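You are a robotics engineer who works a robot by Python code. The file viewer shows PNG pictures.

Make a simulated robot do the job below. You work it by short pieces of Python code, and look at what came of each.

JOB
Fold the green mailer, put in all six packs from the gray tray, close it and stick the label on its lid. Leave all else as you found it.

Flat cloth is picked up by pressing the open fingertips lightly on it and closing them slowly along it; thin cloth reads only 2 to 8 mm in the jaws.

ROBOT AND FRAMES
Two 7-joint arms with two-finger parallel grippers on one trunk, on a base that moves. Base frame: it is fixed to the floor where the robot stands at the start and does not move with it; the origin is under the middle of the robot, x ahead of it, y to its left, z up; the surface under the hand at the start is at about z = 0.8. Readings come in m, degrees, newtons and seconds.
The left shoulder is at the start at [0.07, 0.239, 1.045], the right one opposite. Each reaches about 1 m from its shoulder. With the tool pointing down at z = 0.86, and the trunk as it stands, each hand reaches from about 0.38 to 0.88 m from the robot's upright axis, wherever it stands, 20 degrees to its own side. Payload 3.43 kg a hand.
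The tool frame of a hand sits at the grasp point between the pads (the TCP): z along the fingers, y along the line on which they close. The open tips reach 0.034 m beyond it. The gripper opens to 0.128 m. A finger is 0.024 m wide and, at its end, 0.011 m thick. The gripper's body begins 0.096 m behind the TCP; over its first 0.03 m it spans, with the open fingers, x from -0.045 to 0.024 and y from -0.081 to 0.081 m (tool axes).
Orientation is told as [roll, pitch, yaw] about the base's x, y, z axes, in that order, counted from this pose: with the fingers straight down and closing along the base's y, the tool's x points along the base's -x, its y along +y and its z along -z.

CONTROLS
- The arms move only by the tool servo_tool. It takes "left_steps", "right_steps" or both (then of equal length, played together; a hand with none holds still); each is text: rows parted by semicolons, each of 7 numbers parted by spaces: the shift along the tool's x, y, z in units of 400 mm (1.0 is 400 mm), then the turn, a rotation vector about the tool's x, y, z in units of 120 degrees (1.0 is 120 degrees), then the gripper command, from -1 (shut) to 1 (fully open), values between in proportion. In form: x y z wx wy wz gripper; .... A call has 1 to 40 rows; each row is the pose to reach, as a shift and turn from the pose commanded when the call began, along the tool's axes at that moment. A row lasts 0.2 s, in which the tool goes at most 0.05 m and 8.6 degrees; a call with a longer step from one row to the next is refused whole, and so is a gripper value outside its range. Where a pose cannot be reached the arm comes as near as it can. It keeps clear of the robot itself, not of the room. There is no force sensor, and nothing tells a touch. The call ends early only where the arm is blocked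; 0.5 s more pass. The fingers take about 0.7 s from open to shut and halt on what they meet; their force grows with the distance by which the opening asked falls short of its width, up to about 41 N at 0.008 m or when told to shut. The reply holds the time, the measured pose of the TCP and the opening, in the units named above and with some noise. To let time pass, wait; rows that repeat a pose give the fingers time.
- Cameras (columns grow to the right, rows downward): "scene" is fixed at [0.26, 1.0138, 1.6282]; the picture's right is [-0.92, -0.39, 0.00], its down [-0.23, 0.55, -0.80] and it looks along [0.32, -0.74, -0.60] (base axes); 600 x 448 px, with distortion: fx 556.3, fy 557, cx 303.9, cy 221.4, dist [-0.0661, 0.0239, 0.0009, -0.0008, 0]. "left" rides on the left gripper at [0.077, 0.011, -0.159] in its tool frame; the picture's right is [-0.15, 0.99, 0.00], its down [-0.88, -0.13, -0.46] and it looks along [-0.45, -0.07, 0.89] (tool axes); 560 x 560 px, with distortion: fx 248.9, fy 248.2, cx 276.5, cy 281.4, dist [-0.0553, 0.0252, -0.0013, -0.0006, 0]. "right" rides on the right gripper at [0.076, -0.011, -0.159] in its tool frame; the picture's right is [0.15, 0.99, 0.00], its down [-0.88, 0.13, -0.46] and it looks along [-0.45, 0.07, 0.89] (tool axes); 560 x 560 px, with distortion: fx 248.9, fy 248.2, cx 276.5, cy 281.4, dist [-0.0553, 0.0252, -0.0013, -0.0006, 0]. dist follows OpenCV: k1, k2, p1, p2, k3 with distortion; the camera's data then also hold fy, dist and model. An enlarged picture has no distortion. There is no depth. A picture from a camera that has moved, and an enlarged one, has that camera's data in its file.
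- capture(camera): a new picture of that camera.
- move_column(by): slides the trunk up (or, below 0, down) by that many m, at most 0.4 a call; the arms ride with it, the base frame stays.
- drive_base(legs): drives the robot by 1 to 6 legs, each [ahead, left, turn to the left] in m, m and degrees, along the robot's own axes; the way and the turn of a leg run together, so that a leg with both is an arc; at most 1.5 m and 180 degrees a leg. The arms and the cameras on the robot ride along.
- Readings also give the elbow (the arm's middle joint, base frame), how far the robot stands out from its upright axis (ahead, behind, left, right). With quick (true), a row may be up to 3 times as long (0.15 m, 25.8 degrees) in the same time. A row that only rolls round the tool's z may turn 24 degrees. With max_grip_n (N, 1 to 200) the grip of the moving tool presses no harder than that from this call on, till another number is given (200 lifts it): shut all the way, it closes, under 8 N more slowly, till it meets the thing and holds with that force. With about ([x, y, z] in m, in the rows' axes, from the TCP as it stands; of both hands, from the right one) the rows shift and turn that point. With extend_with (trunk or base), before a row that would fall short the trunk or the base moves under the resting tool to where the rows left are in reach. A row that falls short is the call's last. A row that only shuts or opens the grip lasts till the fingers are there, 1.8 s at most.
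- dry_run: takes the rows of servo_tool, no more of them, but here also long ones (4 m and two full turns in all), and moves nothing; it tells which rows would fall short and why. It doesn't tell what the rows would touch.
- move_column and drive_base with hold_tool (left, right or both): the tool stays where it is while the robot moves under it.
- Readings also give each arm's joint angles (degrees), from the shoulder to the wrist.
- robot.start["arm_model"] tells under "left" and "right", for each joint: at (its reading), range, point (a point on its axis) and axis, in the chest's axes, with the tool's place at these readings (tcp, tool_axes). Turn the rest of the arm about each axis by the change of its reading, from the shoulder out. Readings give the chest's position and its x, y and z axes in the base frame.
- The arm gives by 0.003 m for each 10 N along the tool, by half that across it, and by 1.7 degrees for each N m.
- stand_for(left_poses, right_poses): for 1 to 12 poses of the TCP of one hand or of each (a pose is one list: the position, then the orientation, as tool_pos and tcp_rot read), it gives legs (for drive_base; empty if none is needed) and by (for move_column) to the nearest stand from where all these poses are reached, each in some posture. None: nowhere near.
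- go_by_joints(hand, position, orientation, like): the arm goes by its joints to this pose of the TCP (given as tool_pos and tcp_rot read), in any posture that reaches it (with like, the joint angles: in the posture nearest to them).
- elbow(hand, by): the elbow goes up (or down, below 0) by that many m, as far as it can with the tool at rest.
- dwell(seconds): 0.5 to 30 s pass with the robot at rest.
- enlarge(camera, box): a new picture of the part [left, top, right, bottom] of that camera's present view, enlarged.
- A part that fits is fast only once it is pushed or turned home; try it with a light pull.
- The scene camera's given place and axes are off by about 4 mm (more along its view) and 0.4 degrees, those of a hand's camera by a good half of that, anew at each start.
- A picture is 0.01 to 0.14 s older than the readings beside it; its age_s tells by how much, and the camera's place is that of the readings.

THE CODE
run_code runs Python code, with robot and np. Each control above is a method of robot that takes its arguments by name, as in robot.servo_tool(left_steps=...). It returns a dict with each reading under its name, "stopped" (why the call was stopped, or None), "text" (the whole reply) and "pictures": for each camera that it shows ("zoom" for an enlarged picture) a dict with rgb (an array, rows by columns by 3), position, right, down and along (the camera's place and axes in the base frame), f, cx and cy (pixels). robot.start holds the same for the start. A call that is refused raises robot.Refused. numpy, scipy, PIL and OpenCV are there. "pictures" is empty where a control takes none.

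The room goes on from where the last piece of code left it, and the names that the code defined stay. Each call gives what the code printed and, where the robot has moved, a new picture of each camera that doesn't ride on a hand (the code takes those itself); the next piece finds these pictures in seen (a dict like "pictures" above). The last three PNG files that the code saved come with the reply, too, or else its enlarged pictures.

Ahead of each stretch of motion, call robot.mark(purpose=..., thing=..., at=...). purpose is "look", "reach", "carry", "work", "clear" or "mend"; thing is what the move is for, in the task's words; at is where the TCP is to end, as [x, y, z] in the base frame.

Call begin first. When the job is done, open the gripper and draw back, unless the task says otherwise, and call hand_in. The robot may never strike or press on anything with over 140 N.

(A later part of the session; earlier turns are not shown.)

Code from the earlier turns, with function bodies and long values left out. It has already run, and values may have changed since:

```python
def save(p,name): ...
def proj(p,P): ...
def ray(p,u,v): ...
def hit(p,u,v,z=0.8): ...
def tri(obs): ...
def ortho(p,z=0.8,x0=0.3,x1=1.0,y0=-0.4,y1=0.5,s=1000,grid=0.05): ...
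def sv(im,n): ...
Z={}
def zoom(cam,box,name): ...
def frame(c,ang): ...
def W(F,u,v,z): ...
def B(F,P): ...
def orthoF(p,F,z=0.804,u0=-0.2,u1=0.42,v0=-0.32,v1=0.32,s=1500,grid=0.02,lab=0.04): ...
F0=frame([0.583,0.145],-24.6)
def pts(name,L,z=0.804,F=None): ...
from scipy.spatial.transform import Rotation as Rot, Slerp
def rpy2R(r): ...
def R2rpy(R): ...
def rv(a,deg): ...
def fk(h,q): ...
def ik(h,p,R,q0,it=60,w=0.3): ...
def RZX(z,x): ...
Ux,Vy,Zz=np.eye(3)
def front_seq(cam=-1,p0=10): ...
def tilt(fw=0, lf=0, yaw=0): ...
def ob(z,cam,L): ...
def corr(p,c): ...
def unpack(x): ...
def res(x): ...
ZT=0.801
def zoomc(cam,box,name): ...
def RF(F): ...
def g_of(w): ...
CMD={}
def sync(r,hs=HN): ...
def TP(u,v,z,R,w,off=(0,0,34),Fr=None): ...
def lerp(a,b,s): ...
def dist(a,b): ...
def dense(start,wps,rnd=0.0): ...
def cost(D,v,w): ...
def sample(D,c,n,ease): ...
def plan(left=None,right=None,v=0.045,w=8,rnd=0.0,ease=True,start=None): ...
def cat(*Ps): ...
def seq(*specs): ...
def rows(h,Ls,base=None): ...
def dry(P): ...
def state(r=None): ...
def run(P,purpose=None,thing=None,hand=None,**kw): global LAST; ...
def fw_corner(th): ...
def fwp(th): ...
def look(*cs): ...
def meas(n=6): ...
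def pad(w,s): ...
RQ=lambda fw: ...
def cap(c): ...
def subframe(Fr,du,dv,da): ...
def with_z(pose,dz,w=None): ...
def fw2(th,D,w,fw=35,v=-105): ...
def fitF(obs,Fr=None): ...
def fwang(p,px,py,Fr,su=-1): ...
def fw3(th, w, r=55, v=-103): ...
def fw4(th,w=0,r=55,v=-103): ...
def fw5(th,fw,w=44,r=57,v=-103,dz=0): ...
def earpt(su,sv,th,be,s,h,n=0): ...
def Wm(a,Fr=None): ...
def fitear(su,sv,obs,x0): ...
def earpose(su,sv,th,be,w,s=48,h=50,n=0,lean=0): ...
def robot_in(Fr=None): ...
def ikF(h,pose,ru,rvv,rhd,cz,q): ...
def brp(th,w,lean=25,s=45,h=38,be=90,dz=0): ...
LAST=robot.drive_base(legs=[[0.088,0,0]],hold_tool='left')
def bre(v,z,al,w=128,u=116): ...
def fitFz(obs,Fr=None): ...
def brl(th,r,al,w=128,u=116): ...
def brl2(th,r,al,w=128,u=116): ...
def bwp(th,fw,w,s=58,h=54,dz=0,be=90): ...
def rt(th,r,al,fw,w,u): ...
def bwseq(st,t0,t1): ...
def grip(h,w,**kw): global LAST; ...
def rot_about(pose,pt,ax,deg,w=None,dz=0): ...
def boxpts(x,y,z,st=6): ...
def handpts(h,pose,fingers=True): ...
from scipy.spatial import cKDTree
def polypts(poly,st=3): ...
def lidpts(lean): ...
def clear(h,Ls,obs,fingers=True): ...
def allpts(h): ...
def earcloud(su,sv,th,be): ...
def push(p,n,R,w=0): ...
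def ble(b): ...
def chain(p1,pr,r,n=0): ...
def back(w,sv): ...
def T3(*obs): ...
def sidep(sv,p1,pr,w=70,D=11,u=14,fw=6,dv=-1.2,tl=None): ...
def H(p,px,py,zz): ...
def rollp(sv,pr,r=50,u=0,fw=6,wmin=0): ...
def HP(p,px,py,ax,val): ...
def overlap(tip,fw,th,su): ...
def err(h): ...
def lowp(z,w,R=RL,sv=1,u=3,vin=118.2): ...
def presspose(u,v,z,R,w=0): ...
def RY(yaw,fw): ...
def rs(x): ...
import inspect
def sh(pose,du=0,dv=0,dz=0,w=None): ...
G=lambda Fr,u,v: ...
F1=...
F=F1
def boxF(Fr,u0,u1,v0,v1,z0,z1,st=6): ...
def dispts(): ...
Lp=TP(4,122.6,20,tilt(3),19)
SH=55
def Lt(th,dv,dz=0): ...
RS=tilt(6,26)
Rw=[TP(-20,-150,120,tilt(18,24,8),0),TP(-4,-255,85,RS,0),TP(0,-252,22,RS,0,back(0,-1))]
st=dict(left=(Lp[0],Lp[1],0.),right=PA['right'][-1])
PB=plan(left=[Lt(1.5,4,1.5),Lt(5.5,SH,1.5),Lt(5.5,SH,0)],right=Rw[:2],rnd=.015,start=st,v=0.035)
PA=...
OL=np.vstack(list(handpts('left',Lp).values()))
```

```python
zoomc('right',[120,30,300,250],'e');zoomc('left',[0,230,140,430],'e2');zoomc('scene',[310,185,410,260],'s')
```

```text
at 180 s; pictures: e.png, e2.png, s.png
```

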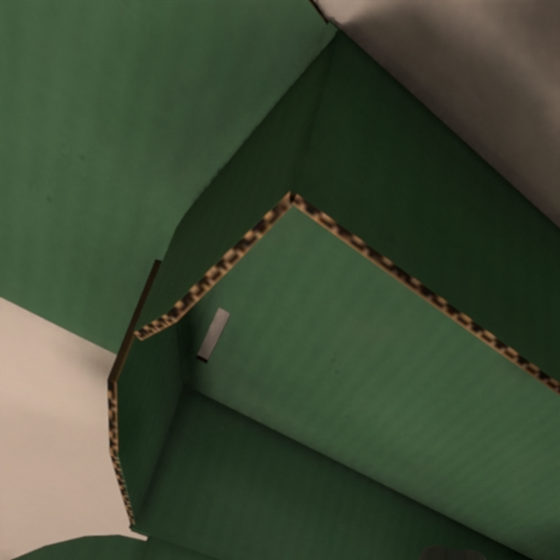

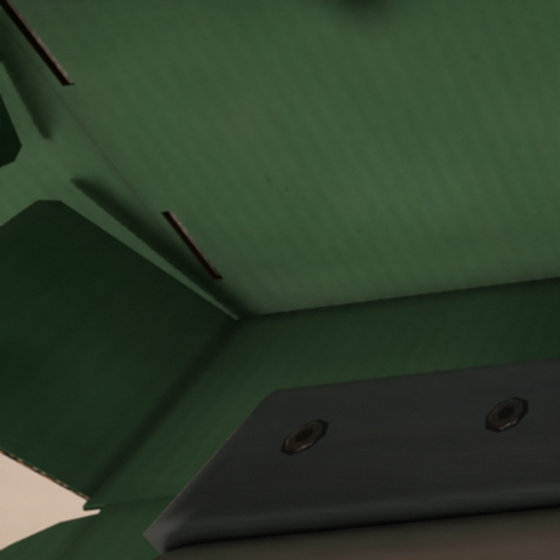

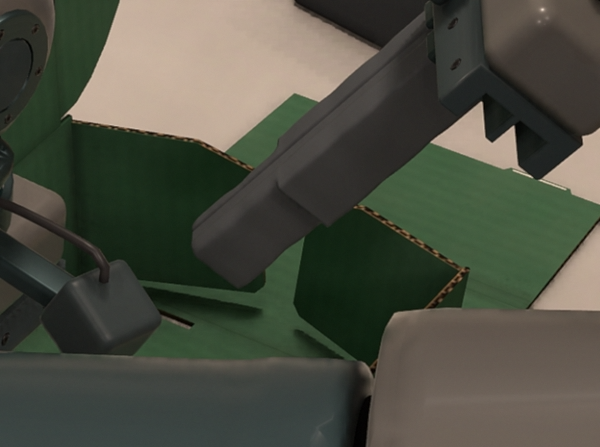

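```python
e=Z['e'];s=Z['s'];e2=Z['e2']
xf=fitear(-1,-1,[(e,0,76,292,197),(e,52.6,72.7,175,318),(e,77.5,60,138,335)],[85,80])
xb=fitear(1,-1,[(e,0,76,133,525),(e,52.6,72.7,112,445),(e,77.5,60,113,382)],[85,80])
print('bottom corners',HP(e,160,261,0,8),HP(e,180,222,0,-14))
print(H(e,223,311,2),H(e,203,361,2),H(e,333,27,2),H(e2,167,212,2),H(e2,219,278,2),H(e2,68,84,2))
for px in [(35,202),(58,202)]: print([HP(e2,*px,2,z) for z in (10,14,18)])
print(T3((e,160,261),(s,264,276)))
```

```text
[83.6 75.6] [-1.3 -2.  -8.7  7.2 -5.1 10.3]
[86.8 73.3] [-2.4  1.7  1.2  6.7 -0.2 -5.5]
bottom corners [   8.  -143.7   12. ] [ -14.  -141.5   14.9]
[  23.8 -118.4] [  56.  -117.4] [ -84.7 -122.9] [  28.  -118.6] [  61. -118.] [ -25.5 -118.9]
[array([  12.3, -152. ,   10. ]), array([  10.4, -146.3,   14. ]), array([   8.5, -140.5,   18. ])]
[array([  13.6, -144. ,   10. ]), array([  11.6, -138.5,   14. ]), array([   9.7, -132.9,   18. ])]
(array([   6.6, -144.1,   16.8]), np.float64(5.7))
at 180 s; pictures: none, as the robot has not moved
```

```python
from scipy.spatial.transform import Slerp
SH=60;TH=7
Fn=subframe(F,0,SH,0)
def sl(Ra,Rb,t): return Slerp([0,1],Rot.from_matrix([Ra,Rb]))(float(np.clip(t,0,1))).as_matrix()
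def swp(p1,pr,r,R,w,u,sv=-1,Fr=None):
    ps=np.radians(p1+pr);no=np.array([0,sv*np.sin(ps),-np.cos(ps)])
    cs=np.array([[x,y,0] for x in(-11,11) for y in(-5,5)])@R.T
    v,z=chain(p1,pr,r,1.5+(-(cs@no)).max())
    return TP(u,sv*v,z,R,w,(0,-sv*(w/2+5.5),34),Fr=Fr)
RA=RY(58,50)
pre=TP(-32,-305,32,RA,0,Fr=Fn); ins=TP(-12,-266,17,RA,0,Fr=Fn)
Lc=(CMD['left'][0],CMD['left'][1],0.);Lp=Lc
PB=plan(left=[Lt(2,4,1.5),Lt(TH,SH,1.5),Lt(TH,SH,0)],right=[TP(-45,-150,125,RY(42,42),0),TP(-45,-262,95,RY(54,48),0),pre],rnd=.02,v=0.035)
st=dict(left=PB['left'][-1],right=PB['right'][-1])
PC=plan(right=[ins],start=st,v=0.025)
clear('right',PB['right']+PC['right'],dict(D=dispts(),T=boxF(F,-300,100,-500,-150,-1,0,8)))
dry(cat(PB,PC))
for i,(l,r) in enumerate(zip(PB['left'],PB['right'])):
    print(i,np.round((B(F,l[0])-[0,0,ZT])*1e3),np.round((B(F,r[0]+r[1][:,2]*.034)-[0,0,ZT])*1e3))
```

```text
right {'D': (8.8, 'body', 12), 'T': (7.8, 'fing', 12)}
13 rows: right hand would fall short: row 6, 7, 8, 9, 10, 11, 12, 13 (row 6: joint 3, 7 at its end (1 is at the shoulder); short by 0.013 m and 2.0 degrees; another posture of the arm reaches the last pose; with extend_with the robot looks for a place from which the rows are in reach)
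0 [  2. 129.  55.] [-36. -67. 116.]
1 [  2. 136.  55.] [-39. -99. 120.]
2 [  2. 144.  56.] [ -43. -131.  123.]
3 [  2. 152.  56.] [ -45. -163.  121.]
4 [  2. 159.  56.] [ -45. -194.  113.]
5 [  2. 167.  56.] [ -45. -225.  105.]
6 [  2. 175.  56.] [ -44. -254.   94.]
7 [  2. 182.  55.] [ -38. -253.   63.]
8 [  2. 188.  55.] [ -34. -247.   40.]
9 [  2. 189.  54.] [ -32. -245.   32.]
at 180 s; pictures: scene
```

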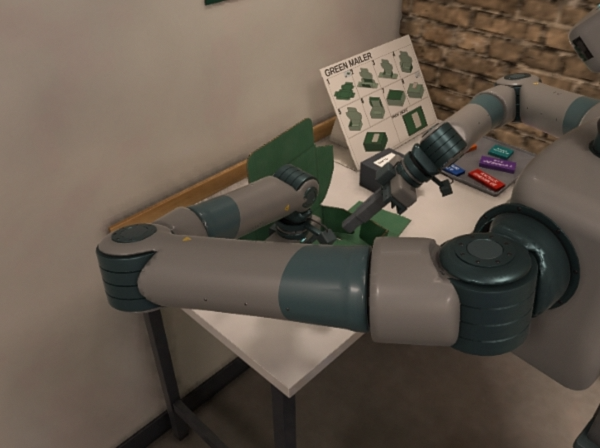

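```python
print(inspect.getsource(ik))
ri=robot_in();print(ri)
q0=np.array(LAST['right_joint angles'])
D_=dispts();Tb=boxF(F,-260,100,-520,-150,-1,0,8)
tD,tT=cKDTree(D_),cKDTree(Tb)
def cl(h,p,t): return min(t.query(Q)[0].min() for k,Q in handpts(h,p,False).items())
for yaw in (45,60,75):
  for fw in (45,52):
    for spin in (0,30,60):
        R=RY(yaw,fw)@rv(Zz,spin)
        out=[]
        for (u,v,z) in ((-30,-305,32),(-12,-266,18)):
            p=TP(u,v,z,R,0,Fr=Fn);r=ikF('right',p,ri[0][0],ri[0][1],ri[1],ri[2],q0)
            out.append((np.round(r[0]).astype(int).tolist() if isinstance(r,tuple) else np.round(r),[np.round(x,3) for x in r[1:]],round(cl('right',p,tD)),round(cl('right',p,tT))))
        print(yaw,fw,spin,out[1],out[0][1:])
```

```text
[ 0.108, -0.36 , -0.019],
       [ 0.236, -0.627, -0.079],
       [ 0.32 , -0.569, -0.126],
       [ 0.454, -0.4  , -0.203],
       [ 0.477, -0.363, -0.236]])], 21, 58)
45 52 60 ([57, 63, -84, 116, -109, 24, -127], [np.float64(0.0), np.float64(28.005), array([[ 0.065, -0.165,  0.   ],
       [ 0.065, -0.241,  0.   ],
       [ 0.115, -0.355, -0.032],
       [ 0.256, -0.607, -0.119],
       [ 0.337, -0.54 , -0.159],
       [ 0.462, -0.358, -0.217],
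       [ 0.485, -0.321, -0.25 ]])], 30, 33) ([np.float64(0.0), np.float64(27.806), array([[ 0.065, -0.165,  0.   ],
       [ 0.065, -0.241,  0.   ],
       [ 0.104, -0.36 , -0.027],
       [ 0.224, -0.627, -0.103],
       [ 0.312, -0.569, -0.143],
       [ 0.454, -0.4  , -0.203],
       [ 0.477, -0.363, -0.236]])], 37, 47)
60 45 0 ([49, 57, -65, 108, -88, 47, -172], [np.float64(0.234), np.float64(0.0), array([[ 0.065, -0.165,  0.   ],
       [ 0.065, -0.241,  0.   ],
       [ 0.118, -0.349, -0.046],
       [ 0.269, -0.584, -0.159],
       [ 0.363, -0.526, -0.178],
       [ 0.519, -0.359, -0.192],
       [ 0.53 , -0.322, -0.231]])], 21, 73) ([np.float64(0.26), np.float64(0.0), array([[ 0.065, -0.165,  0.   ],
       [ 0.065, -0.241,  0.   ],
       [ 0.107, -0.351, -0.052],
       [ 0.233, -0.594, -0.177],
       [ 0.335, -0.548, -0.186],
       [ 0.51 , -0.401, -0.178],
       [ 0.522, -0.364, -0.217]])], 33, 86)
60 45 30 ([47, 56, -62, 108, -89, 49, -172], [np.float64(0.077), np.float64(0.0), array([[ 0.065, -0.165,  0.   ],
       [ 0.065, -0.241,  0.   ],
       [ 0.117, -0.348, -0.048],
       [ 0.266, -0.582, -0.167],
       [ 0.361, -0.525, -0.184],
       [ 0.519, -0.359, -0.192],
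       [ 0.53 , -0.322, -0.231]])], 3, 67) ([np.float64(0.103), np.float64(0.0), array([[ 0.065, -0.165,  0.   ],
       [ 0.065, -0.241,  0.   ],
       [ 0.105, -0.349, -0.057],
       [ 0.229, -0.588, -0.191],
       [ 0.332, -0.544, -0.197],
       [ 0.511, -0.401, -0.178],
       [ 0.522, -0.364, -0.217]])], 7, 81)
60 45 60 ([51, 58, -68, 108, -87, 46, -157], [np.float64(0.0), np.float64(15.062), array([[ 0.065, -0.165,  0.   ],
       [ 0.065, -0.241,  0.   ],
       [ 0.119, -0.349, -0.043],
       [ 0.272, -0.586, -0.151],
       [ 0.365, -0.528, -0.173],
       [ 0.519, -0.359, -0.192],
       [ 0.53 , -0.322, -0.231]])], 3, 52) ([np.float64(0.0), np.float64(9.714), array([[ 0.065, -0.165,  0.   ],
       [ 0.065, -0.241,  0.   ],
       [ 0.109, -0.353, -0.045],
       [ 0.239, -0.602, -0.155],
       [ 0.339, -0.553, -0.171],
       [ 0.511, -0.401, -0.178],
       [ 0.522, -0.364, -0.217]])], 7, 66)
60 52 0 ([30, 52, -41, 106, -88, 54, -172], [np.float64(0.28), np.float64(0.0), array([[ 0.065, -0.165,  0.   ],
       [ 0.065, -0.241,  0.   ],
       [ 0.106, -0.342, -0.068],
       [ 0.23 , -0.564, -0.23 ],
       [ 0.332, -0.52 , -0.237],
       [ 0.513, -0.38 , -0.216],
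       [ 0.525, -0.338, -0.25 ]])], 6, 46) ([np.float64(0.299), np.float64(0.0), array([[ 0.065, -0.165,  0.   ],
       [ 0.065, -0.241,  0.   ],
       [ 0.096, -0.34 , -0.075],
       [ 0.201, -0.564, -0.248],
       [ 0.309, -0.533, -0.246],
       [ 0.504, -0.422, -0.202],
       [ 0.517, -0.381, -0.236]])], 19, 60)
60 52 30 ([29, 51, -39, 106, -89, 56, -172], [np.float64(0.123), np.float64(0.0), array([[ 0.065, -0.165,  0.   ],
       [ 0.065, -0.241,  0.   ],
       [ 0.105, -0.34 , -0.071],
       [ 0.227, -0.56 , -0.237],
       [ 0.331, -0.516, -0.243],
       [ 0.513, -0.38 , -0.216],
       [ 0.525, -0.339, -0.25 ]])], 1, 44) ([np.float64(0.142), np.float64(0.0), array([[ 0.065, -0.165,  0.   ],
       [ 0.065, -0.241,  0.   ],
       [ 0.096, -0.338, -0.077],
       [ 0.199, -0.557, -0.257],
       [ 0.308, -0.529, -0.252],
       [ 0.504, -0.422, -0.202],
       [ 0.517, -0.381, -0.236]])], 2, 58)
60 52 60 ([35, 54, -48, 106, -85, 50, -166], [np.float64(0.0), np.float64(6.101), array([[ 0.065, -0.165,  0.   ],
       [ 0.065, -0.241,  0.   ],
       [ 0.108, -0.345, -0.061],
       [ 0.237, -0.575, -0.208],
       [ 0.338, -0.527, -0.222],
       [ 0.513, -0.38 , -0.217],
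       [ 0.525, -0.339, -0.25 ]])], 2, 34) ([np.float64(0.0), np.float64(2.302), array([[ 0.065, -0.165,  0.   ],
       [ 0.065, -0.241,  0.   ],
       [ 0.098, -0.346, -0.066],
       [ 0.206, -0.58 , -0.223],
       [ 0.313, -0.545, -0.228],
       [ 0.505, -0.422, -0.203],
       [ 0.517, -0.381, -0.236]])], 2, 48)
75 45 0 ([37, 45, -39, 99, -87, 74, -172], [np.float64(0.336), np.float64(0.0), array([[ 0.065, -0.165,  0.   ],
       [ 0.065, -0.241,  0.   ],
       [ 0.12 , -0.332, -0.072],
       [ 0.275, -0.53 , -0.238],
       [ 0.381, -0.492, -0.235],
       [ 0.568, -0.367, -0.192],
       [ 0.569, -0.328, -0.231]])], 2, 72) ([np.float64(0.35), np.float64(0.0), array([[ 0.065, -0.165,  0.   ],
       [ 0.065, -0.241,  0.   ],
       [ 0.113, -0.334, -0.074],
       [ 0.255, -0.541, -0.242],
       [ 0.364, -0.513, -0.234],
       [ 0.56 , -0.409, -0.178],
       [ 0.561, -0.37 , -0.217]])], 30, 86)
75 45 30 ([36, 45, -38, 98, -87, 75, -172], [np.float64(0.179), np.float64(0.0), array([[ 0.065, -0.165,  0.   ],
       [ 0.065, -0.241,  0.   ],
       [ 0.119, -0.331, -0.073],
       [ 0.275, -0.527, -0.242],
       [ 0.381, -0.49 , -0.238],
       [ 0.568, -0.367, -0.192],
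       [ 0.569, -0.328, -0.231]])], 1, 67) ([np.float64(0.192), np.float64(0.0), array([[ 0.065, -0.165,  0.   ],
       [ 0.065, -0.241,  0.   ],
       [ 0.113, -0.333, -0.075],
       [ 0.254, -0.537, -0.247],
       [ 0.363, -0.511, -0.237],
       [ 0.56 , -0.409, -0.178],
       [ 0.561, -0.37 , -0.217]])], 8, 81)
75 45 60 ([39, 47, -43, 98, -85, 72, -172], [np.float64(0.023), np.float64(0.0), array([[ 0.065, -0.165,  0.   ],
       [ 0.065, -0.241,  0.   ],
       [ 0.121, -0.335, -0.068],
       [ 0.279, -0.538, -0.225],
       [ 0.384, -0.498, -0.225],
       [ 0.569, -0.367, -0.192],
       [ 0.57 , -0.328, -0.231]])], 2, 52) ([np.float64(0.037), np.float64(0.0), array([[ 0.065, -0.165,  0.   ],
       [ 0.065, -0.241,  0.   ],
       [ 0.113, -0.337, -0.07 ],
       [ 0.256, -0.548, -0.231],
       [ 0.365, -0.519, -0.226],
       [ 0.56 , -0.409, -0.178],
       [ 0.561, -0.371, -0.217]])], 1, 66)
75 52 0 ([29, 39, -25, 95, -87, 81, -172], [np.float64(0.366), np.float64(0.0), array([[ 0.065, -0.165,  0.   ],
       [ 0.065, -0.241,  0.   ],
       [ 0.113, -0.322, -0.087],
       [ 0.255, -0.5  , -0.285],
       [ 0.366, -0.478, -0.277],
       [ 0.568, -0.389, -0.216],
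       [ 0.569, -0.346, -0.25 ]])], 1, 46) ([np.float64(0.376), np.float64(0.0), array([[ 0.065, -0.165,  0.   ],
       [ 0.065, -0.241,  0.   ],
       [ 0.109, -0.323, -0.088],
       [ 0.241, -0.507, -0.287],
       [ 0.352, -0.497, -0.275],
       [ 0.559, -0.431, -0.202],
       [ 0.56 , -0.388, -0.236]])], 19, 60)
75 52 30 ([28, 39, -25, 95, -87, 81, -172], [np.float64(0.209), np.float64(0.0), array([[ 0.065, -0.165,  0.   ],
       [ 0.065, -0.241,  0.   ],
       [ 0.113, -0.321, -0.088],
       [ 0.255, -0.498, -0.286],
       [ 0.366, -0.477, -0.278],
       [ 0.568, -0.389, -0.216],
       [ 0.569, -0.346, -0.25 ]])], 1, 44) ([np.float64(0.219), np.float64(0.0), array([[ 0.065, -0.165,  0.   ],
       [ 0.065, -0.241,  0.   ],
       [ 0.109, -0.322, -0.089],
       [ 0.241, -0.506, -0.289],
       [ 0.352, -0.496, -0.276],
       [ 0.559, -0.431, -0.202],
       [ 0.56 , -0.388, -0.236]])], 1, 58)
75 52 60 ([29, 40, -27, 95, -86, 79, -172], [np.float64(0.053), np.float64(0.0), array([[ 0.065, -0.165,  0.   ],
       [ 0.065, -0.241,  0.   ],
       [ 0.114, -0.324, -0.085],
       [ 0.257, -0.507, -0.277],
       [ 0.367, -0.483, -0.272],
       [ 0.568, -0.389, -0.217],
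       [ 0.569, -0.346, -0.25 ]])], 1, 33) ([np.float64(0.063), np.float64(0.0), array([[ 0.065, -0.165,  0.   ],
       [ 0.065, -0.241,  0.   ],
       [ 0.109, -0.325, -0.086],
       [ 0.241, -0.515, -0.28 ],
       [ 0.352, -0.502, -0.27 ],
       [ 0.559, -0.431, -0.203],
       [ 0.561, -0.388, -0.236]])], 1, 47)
at 180 s; pictures: none, as the robot has not moved
```

```python
SH=30;TH=12
Fn=subframe(F,0,SH,0)
RA=tilt(6,34)
bk=lambda v,z,u=0,R=RA,w=0: TP(u,v,z,R,w,back(w,-1),Fr=Fn)
PB=plan(left=[Lt(2,3,1.5),Lt(TH,SH,1.5),Lt(TH,SH,0)],right=[TP(-30,-150,135,tilt(22,28,14),0),bk(-300,125,-12,tilt(10,33,3)),bk(-303,98,-4),bk(-278,61)],rnd=.015,v=0.035)
st=dict(left=PB['left'][-1],right=PB['right'][-1])
clear('right',PB['right'],dict(D=dispts(),lid=lidpts(4)+[0,SH,0]))
dry(PB)
for i,(l,r) in enumerate(zip(PB['left'],PB['right'])):
    th=np.degrees(Rot.from_matrix(l[1]@Lp[1].T).magnitude())
    print(i,round(th,1),'edge z',round(413*np.sin(np.radians(th))),np.round((B(Fn,r[0]+r[1]@np.array(back(0,-1))/1e3)-[0,0,ZT])*1e3))
```

```text
right {'D': (34.0, 'fing', 10), 'lid': (101.4, 'fing', 2)}
11 rows: every row is in reach
0 1.2 edge z 9 [-36. -86. 119.]
1 2.4 edge z 18 [ -35. -116.  126.]
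2 3.7 edge z 26 [ -34. -146.  133.]
3 4.9 edge z 35 [ -31. -177.  138.]
4 6.1 edge z 44 [ -26. -209.  135.]
5 7.3 edge z 53 [ -21. -240.  131.]
6 8.5 edge z 61 [ -17. -272.  128.]
7 9.7 edge z 70 [ -10. -300.  118.]
8 11.0 edge z 79 [  -3. -296.   88.]
9 11.9 edge z 85 [  -1. -283.   68.]
10 12.0 edge z 86 [   0. -278.   61.]
at 180 s; pictures: scene
```

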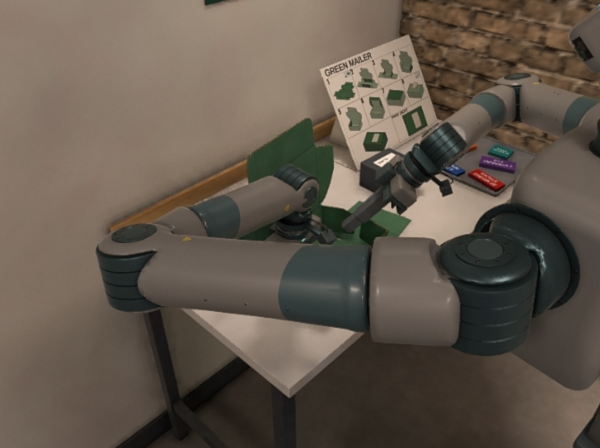

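```python
run(PB,'reach','green mailer: right side wall',hand='right')
L=look('right');zoomc('scene',[300,130,460,250],'s')
```

```text
left tip [  2.8 156.2  21.4] err [-1.1 -0.8  0.9] [ 0.1  0.1 -0.2] w 9.2 [  78   50  -96  124 -107   71  -90]
right tip [   0.4 -255.7   54. ] err [ 0.3  1.3 -1. ] [ 0.2 -0.1 -0.1] w 0.1 [  73   55  -84   96  -71   63 -159]
at 183 s; pictures: scene, right.png, s.png
```

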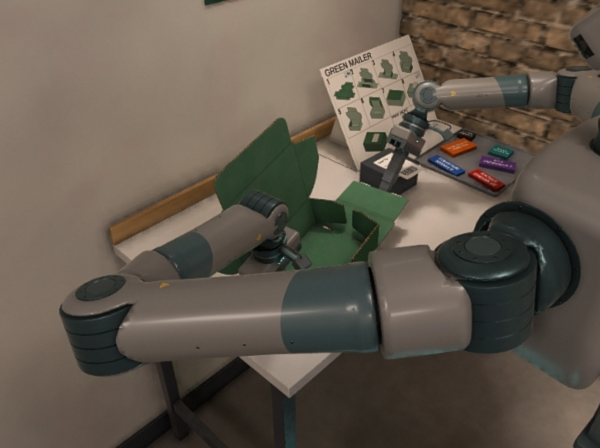

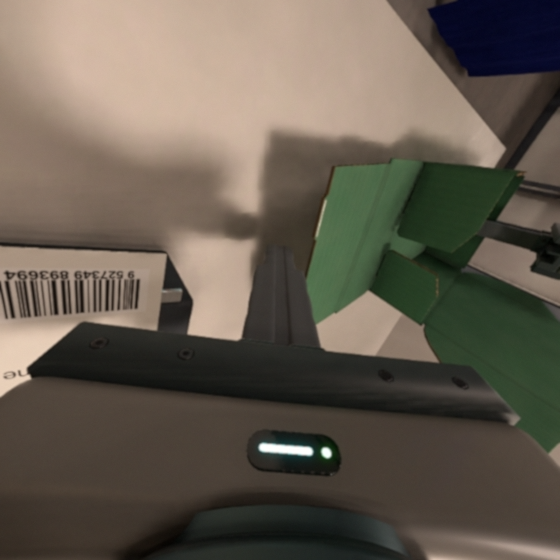

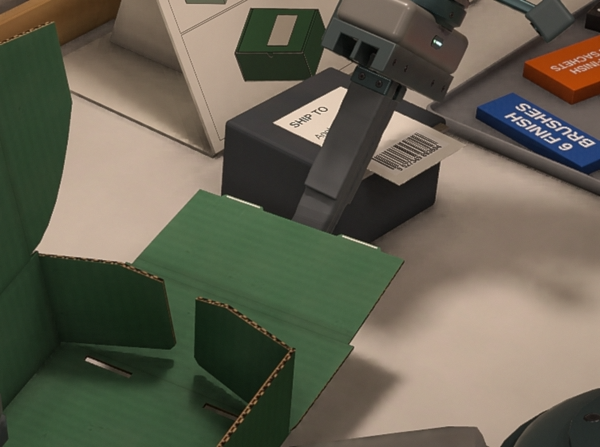

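```python
s=Z['s'];r=L['right']
print('edge front',T3((s,404,261),(r,333,166)),'tab',T3((s,377,247),(r,326,198)),'outer front',T3((s,353,347),(r,392,158)))
SR=L['right']
zoomc('scene',[420,115,530,205],'tray');zoomc('scene',[355,140,430,200],'disp');zoomc('right',[0,220,200,400],'lab')
KEEP=dict(tray=Z['tray'],disp=Z['disp'],lab=Z['lab'],r=SR)
```

```text
edge front (array([ -78.7, -247. ,   84.4]), np.float64(2.3)) tab (array([ -59.3, -248.1,   86.5]), np.float64(3.2)) outer front (array([ -85.7, -165.5,   68.7]), np.float64(1.9))
at 183 s; pictures: tray.png, disp.png, lab.png
```

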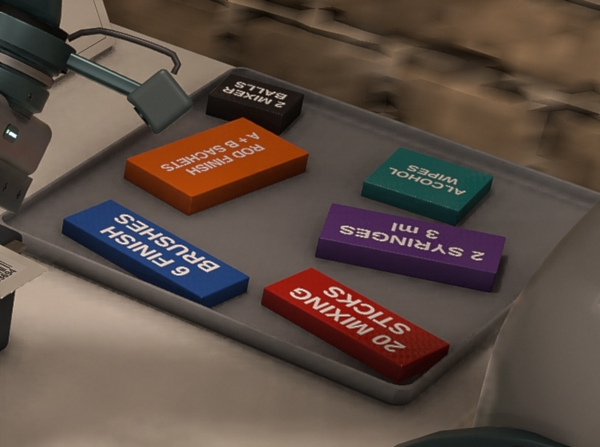

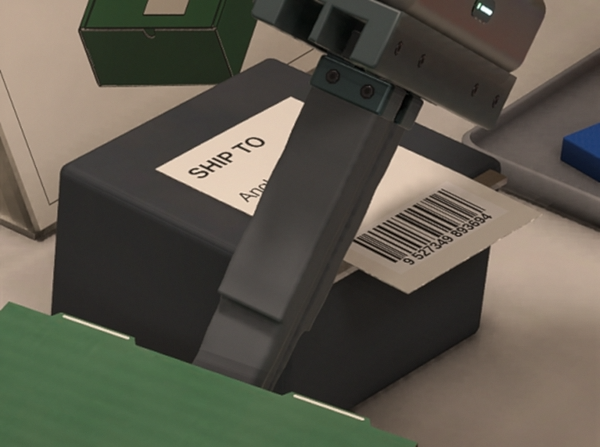

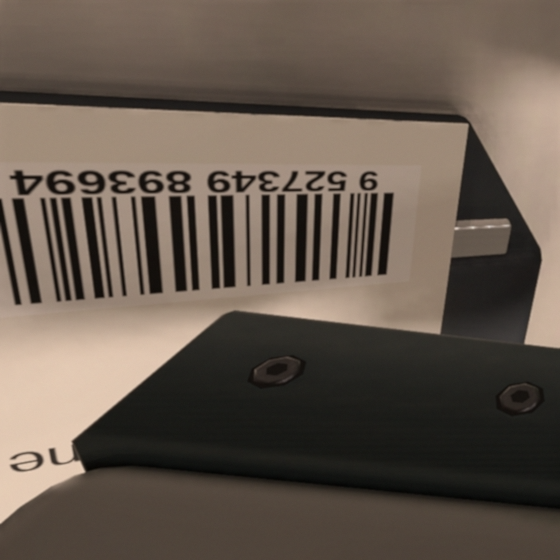

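```python
def sw(p1,pr,u=0):
    ps=p1+pr
    return swp(p1,pr,np.interp(ps,[25,75,120,175],[50,50,54,55]),tilt(6,np.interp(ps,[75,130,175],[34,18,0])),np.interp(ps,[45,110],[0,70]),u,Fr=Fn)
PC=seq(dict(right=[bk(-262,60)],v=0.02,ease=False),dict(left=[Lt(6,SH,0),Lt(0,SH,-3)],right=[bk(-255,56),sw(25,2)],v=0.012,w=3,ease=False),dict(right=[sw(a,b) for a,b in ((32,4),(40,6),(48,9),(55,11),(62,13))],v=0.018))
clear('right',PC['right'],dict(D=dispts(),lid=lidpts(4)+[0,SH,0]));dry(PC)
run(PC,'work','green mailer: right side wall',hand='right')
L=look('right');zoomc('scene',[290,130,450,270],'s')
```

```text
right {'D': (35.7, 'body', 2), 'lid': (73.0, 'fing', 10)}
11 rows: every row is in reach
left tip [  4.6 151.8  19.6] err [ 0.5 -0.5  2.5] [-0.5 -0.1 -0. ] w 9.2 [  81   41  -98  121 -106   82  -85]
right tip [  -0.4 -171.1  110.1] err [-0.3  0.9  0.4] [ 0.3  0.2 -0.1] w 32.3 [  78   50  -83  106  -75   63 -142]
at 186 s; pictures: scene, right.png, s.png
```

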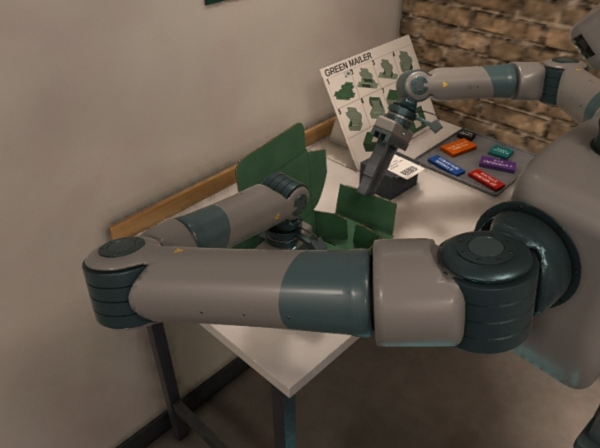

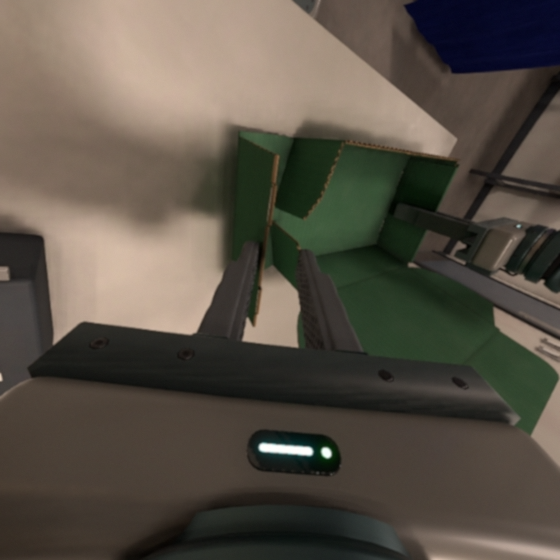

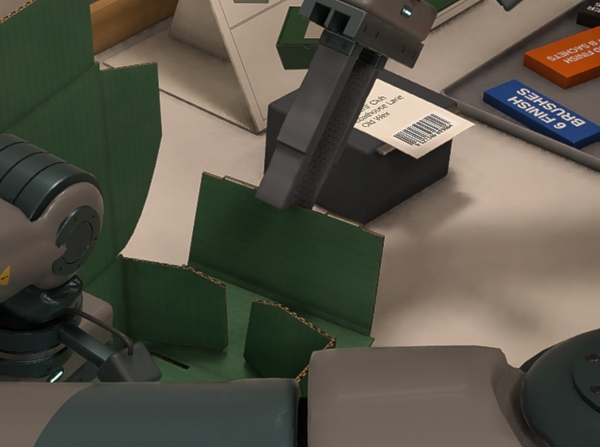

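```python
F=Fn
zoomc('right',[220,115,380,335],'e');L=look('left');zoomc('left',[0,150,140,420],'e2')
s=Z['s'];r=cap('right')
print('tip front',T3((s,384,236),(r,277,154)),'tip back',T3((s,203,173),(r,253,325)),'ridge front',T3((s,374,340),(r,240,132)))
```

```text
tip front (array([ -77. , -213. ,  109.6]), np.float64(1.0)) tip back (array([  75. , -213.8,  106.9]), np.float64(1.0)) ridge front (array([ -83.7, -199.4,   27.6]), np.float64(0.4))
at 186 s; pictures: e.png, left.png, e2.png
```

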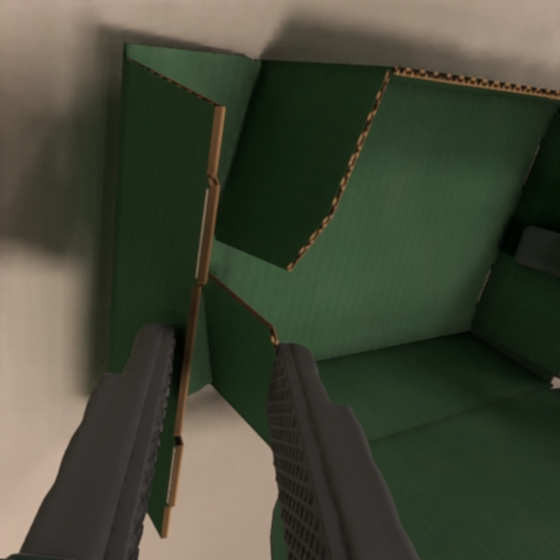

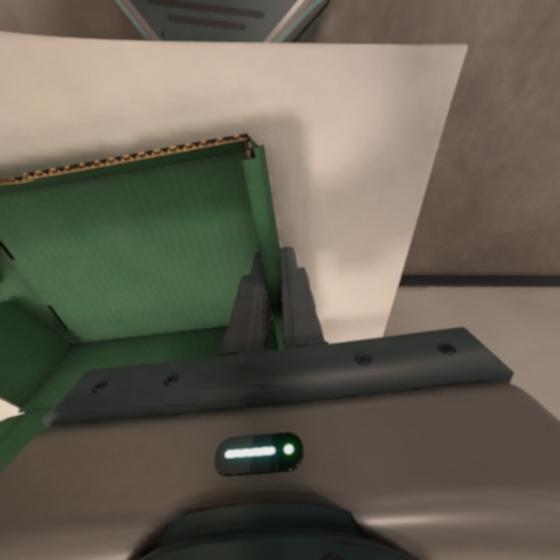

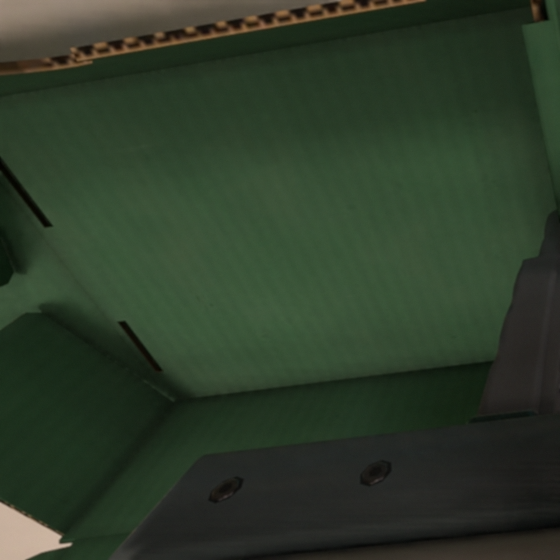

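```python
e=Z['e']
xf=fitear(-1,-1,[(e,0,76,392,70),(e,52.6,72.7,332,212),(e,77.5,60,290,268)],[85,80])
def ridgept(p1): a=np.radians(p1+1.5);return np.array([-(126+79.6*np.cos(a)),0.5+79.6*np.sin(a)])
def kf(u,vi,zi,fw,tl,p1,gap=0):
    t=np.radians(tl);n=np.array([np.cos(t),np.sin(t)])
    w=n@(np.array([vi,zi])-ridgept(p1))-11+gap
    return TP(u,vi,zi,tilt(fw,tl),w,back(w,-1))
K0=kf(10,-153,31,30,10,20,7)
W1=TP(4,-215,72,tilt(18,20),46,pad(46,-1))
PA=plan(right=[W1,K0],rnd=.015,v=0.02,w=5)
EF,EB=earcloud(-1,-1,84.5,75),earcloud(1,-1,86.8,73)
clear('right',PA['right'],dict(EF=EF,EB=EB,D=dispts(),lid=lidpts(3),L=allpts('left')));dry(PA);print(K0[2])
```

```text
[83.2 75.7] [-6.1 -3.9 -1.2  2.1 -0.1  1.8]
right {'EF': (9.7, 'fing', 7), 'EB': (8.5, 'fing', 7), 'D': (101.6, 'body', 6), 'lid': (68.6, 'fing', 3), 'L': (168.1, 'body', 7)}
8 rows: every row is in reach
0.04257661717009748
at 186 s; pictures: scene
```

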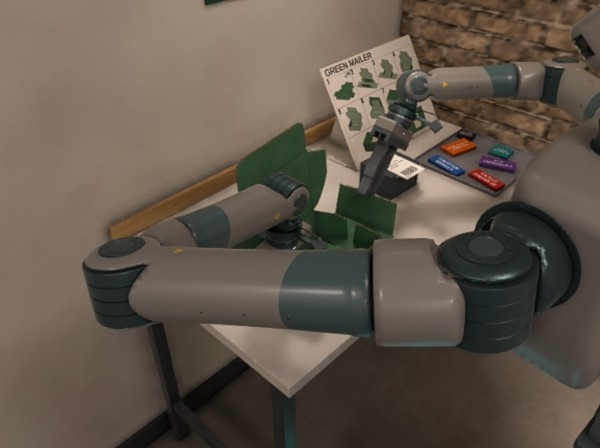

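```python
run(PA,'mend','green mailer: right ears and side wall')
L=look('right');zoomc('scene',[300,170,420,260],'s');zoomc('left',[0,200,120,400],'e2')
```

```text
left tip [  3.8 124.2  21.7] err [-0.3  1.6  4.6] [-0.1 -0.2  0.1] w 9.2 [  82   41  -98  121 -106   82  -85]
right tip [   9.3 -184.    26.5] err [-0.7  0.6  1. ] [ 0.4 -0.1  0.1] w 43.4 [  73   45  -94  125 -136   65 -102]
at 189 s; pictures: scene, right.png, s.png, e2.png
```

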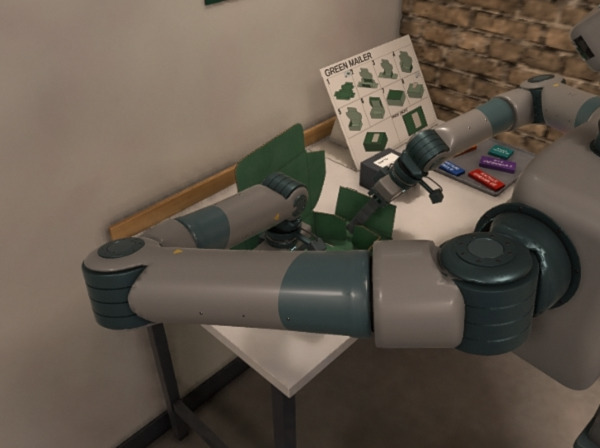

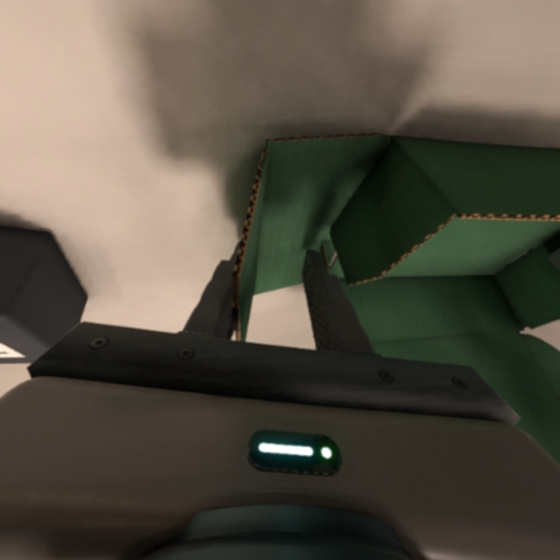

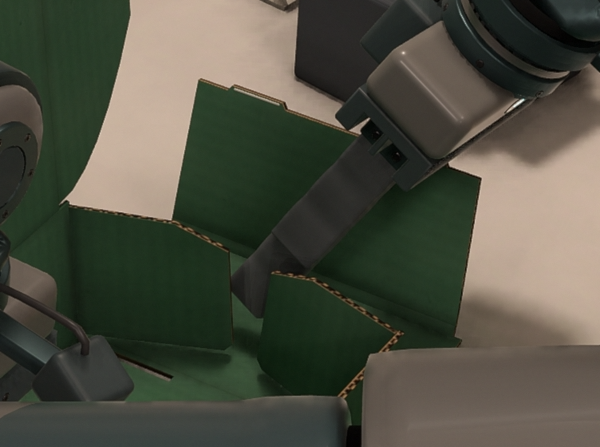

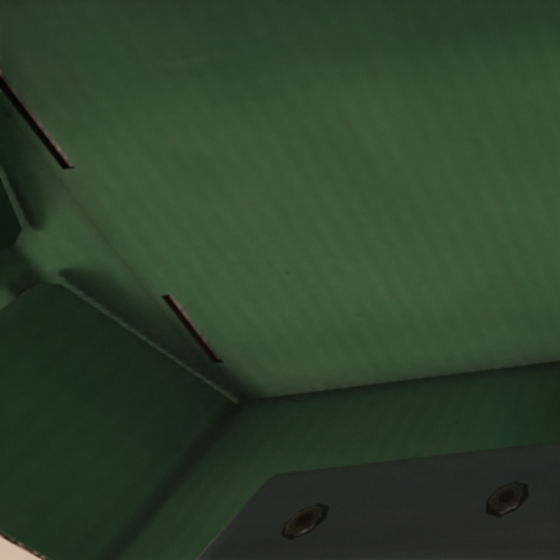

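```python
KS=[kf(11,-141,30,30,10,20,2),kf(11,-132,34,30,10,25),kf(10,-124,41,28,10,34),kf(9,-120,48,24,11,45),kf(7,-119,60,18,14,56)]
print([round(k[2]*1e3) for k in KS])
PA=plan(right=KS,v=0.007,w=3);dry(PA)
run(PA,'mend','green mailer: right ears and side wall')
L=look('right');zoomc('scene',[300,150,420,260],'s');zoomc('left',[0,200,120,400],'e2')
```

```text
[49, 53, 54, 47, 35]
9 rows: every row is in reach
left tip [  3.9 124.4  21.6] err [-0.2  1.9  4.5] [-0.2 -0.2  0.1] w 9.2 [  82   41  -98  121 -106   82  -85]
right tip [   6.5 -147.2   52.6] err [-0.7 -0.6 -0.5] [ 0.4 -0.3  0.1] w 35.6 [  79   40  -92  120 -114   66 -108]
at 191 s; pictures: scene, right.png, s.png, e2.png
```

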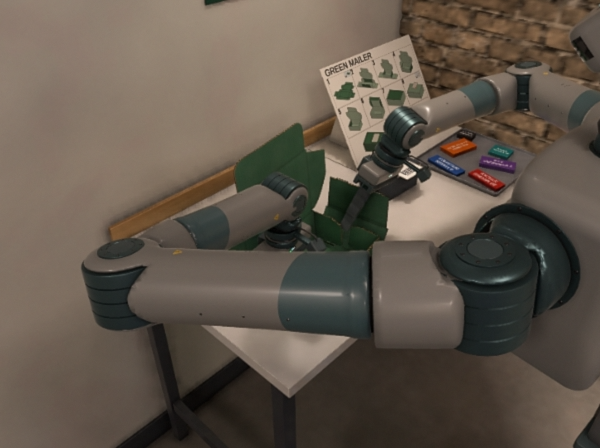

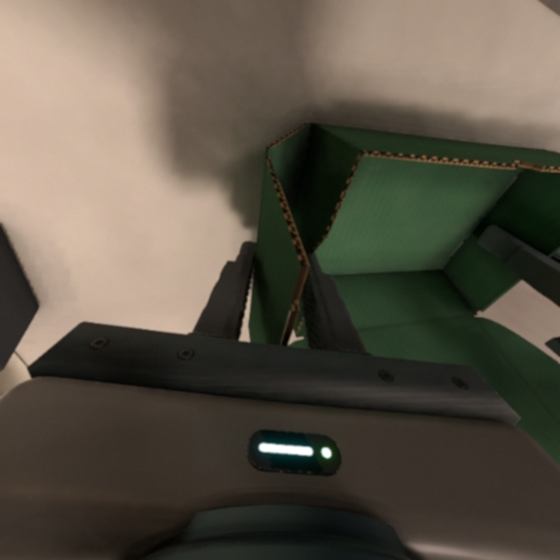

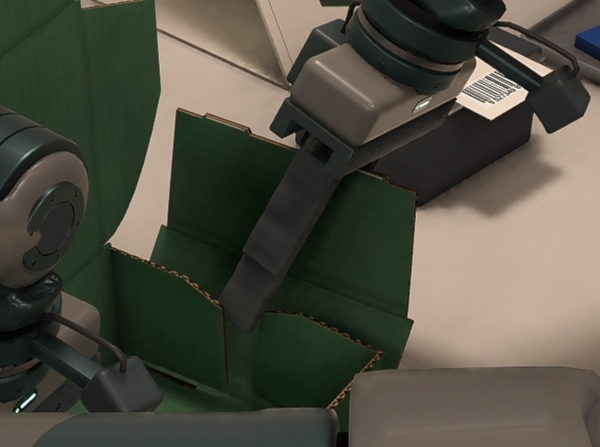

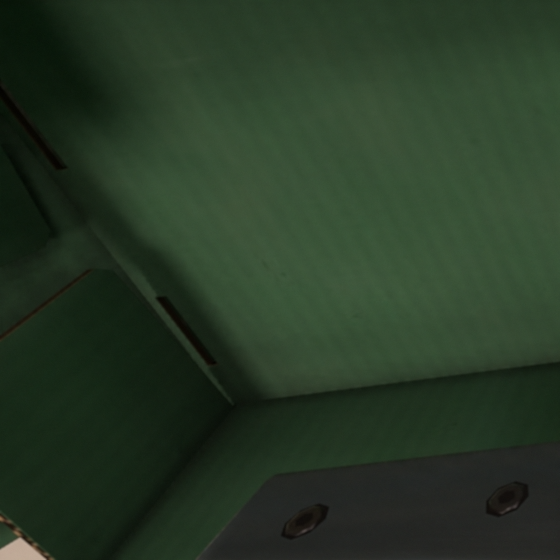

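```python
def swo(p1,pr,r,R,w,u=0):
    ps=np.radians(p1+pr);no=np.array([0,-np.sin(ps),-np.cos(ps)])
    cs=np.array([[x,y,0] for x in(-11,11) for y in(-5,5)])@R.T
    v,z=chain(p1,pr,r,1.5+(-(cs@no)).max())
    return TP(u,-v,z,R,w,(0,-(w/2+5.5),34))
oc=lambda u,v,z,R,w: TP(u,v,z,R,w,pad(w,-1))
R20=tilt(6,20)
KS=[oc(5,-160,62,tilt(14,18),52),oc(3,-145,69,tilt(9,20),72),oc(2,-131,73,R20,85),oc(2,-127,83,R20,85),swo(89,48,12,R20,85,2),swo(89,60,21,R20,85,2),swo(89,74,30,R20,85,2),swo(89,88,37,R20,85,2)]
PA=plan(right=KS,v=0.012,w=4,rnd=.003);dry(PA)
clear('right',PA['right'],dict(lid=lidpts(3),L=allpts('left')))
run(PA,'work','green mailer: right side wall')
L=look('right','left');zoomc('scene',[290,150,410,260],'s')
```

```text
12 rows: every row is in reach
right {'lid': (37.8, 'block', 11), 'L': (38.0, 'fing', 11)}
left tip [  5.2 123.1  21. ] err [1.1 0.6 3.9] [-0.2 -0.2 -0. ] w 9.2 [  81   41  -98  121 -106   82  -85]
right tip [  2.3 -41.8 108.1] err [ 0.2 -0.7  2.8] [-0.3 -0.2 -0.1] w 85.6 [  84   28  -88  111  -95   70 -109]
at 194 s; pictures: scene, right.png, left.png, s.png
```

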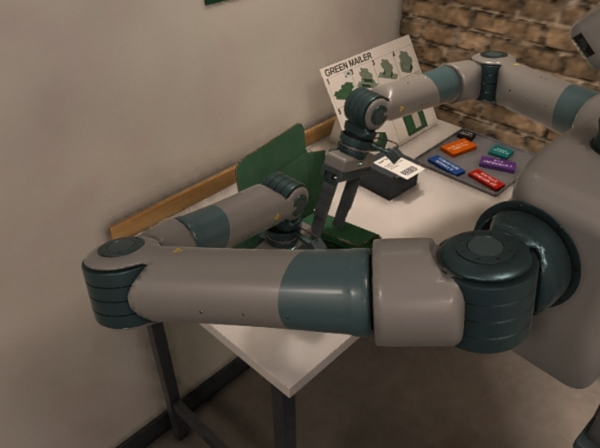

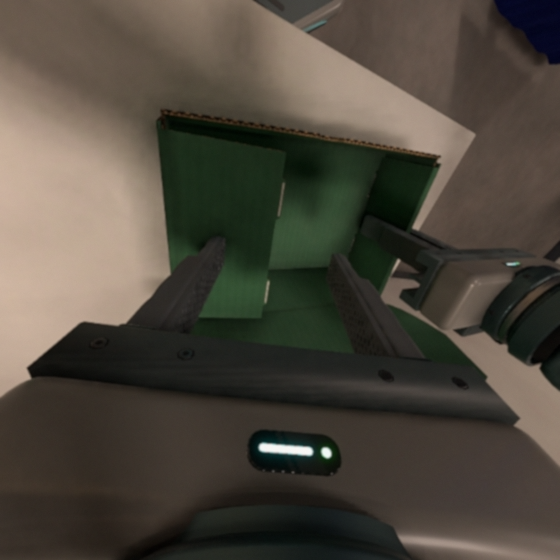

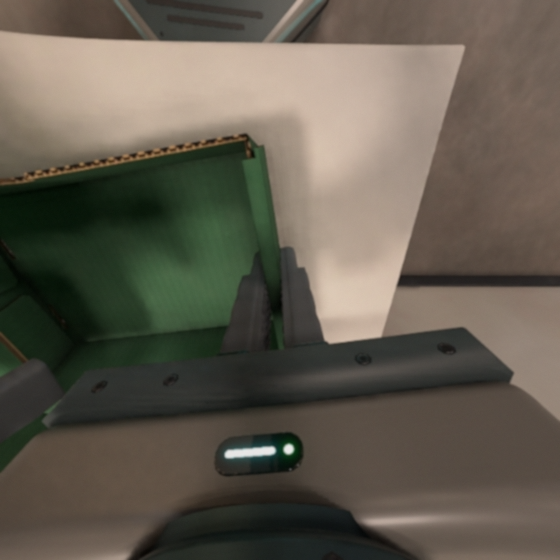

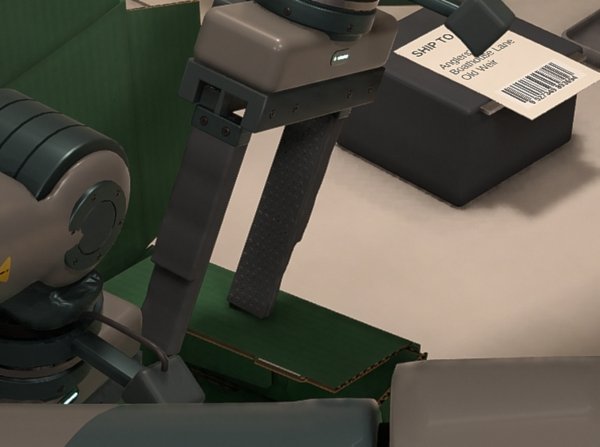

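```python
s=Z['s'];r=L['right'];zoomc('right',[145,95,215,165],'e')
print('tip front',T3((s,337,388),(r,285,152)),'ridge front',T3((s,413,343),(r,158,121)))
print(HP(r,263,318,0,75.6),HP(r,285,152,0,-75.6),HP(r,160,122,0,-82.6),H(r,163,110,77))
```

```text
tip front (array([-75.9, -44.7,  99.8]), np.float64(0.3)) ridge front (array([ -81.2, -123.1,   80.8]), np.float64(3.3))
[ 75.6 -42.3  99.9] [-75.6 -44.1  98.6] [ -82.6 -122.6   84.7] [ -88.9 -120.6]
at 194 s; pictures: e.png
```

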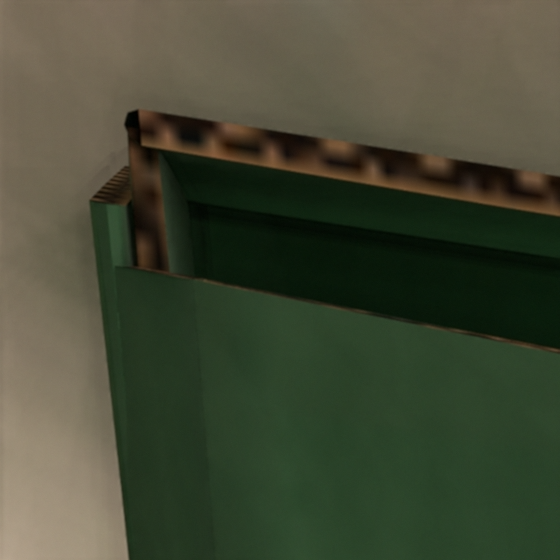

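```python
e2=Z['e2']
F1=fitF([(e2,(26.6,-119.3,2),162,297),(e2,(59.6,-119.3,2),211,363),(e2,(-26.6,-119.3,2),62,167),(L['left'],(-78.6,117.8,79),244,160)])
HO=[swo(89,94,37,R20,70,2),swo(89,94,37,tilt(6,14),35,2),swo(89,91,38,tilt(6,4),3,2),swp(89,85,47,tilt(6,-1),3,2),swp(89,83,47,tilt(6,-2),35,2),swp(89,84,48,tilt(6,-1),66,2)]
RO=[rollp(-1,b,r=np.interp(b,[90,150],[46,39]),u=2) for b in range(95,161,5)]
print([round(k[2]*1e3) for k in HO+RO])
```

```text
shift [ 2.4 -1.   0. ] res [-0.3 -2.7  1.4 -2.3  2.4 -0.  -4.8  2.7]
[70, 35, 3, 3, 35, 66, 66, 64, 59, 55, 50, 47, 43, 40, 38, 35, 32, 29, 26, 23]
at 194 s; pictures: none, as the robot has not moved
```

```python
F=subframe(F,1.5,0,0)
HO=[swo(89,94,37,R20,70,1),swo(89,94,37,tilt(6,14),35,1),swo(89,91,38,tilt(6,4),3,1),swp(89,85,47,tilt(6,-1),3,1),swp(89,83,47,tilt(6,-2),35,1),swp(89,84,48,tilt(6,-1),68,1)]
run(plan(right=HO,v=0.009,w=4,rnd=0.002),'work','green mailer: right side wall')
L=look('right')
p=L['right'];print(err('right'))
zoomc('right',[150,90,400,340],'e')
```

```text
left tip [  3.7 123.1  21. ] err [1.1 0.6 3.9] [-0.2 -0.2 -0. ] w 9.2 [  81   41  -98  121 -106   82  -85]
right tip [   0.5 -113.7   95.4] err [-0.6  1.5  2.5] [ 0.1 -0.2  0.1] w 67.6 [  90   25  -96  111  -99   84 -107]
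[-0.6125  1.4724  2.4979]
at 197 s; pictures: scene, right.png, e.png
```

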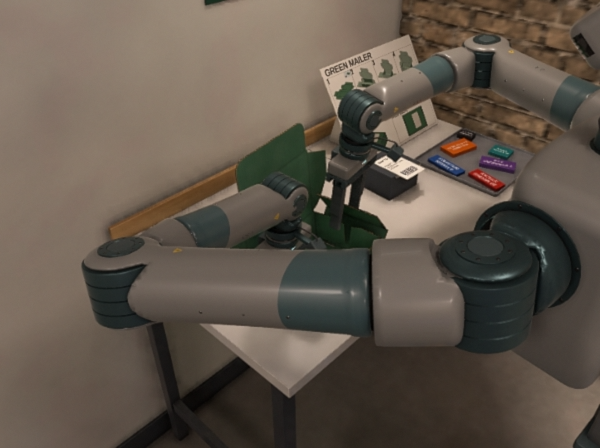

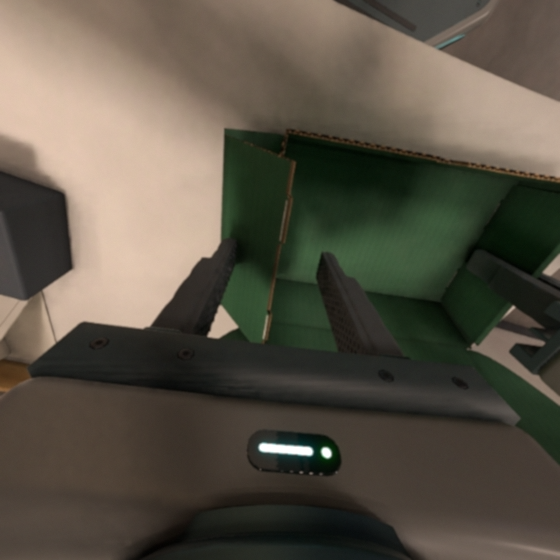

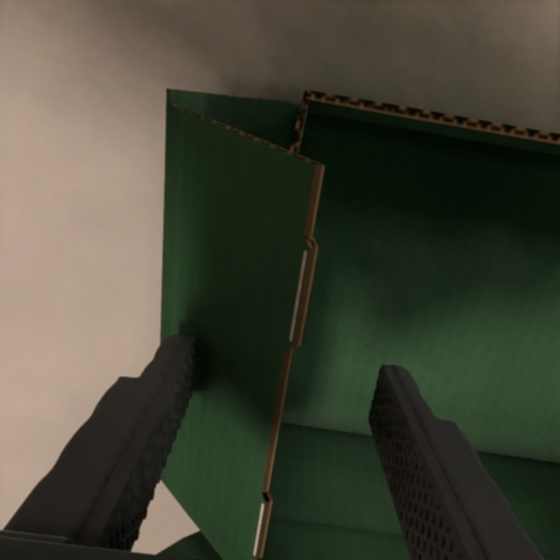

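```python
r=L['right']
print('tip',HP(r,295,161,0,-77),'ridge',HP(r,224,129,0,-83))
bk=lambda v,z,R,w,u=1: TP(u,v,z,R,w,back(w,-1))
R25=tilt(6,25)
PA=plan(right=[bk(-122,136,tilt(6,11),60),bk(-165,160,tilt(6,20),54),bk(-203,152,R25,50),bk(-203,92,R25,50)],rnd=.018,v=0.03)
dry(PA);clear('right',PA['right'],dict(D=dispts(),lid=lidpts(3)))
run(PA,'mend','green mailer: right side wall')
L=look('right');zoomc('scene',[300,150,420,260],'s')
```

```text
tip [ -77.  -113.4  115.4] ridge [ -83.  -176.6   15.7]
8 rows: every row is in reach
right {'D': (73.0, 'fing', 7), 'lid': (40.7, 'block', 0)}
left tip [  3.6 123.   21. ] err [1.  0.5 3.9] [-0.2 -0.2 -0. ] w 9.2 [  82   41  -98  121 -106   82  -85]
right tip [   0.9 -235.    78.5] err [-0.1  0.5  1.7] [0.2 0.  0.3] w 50.8 [  78   50  -86  105  -83   66 -141]
at 199 s; pictures: scene, right.png, s.png
```

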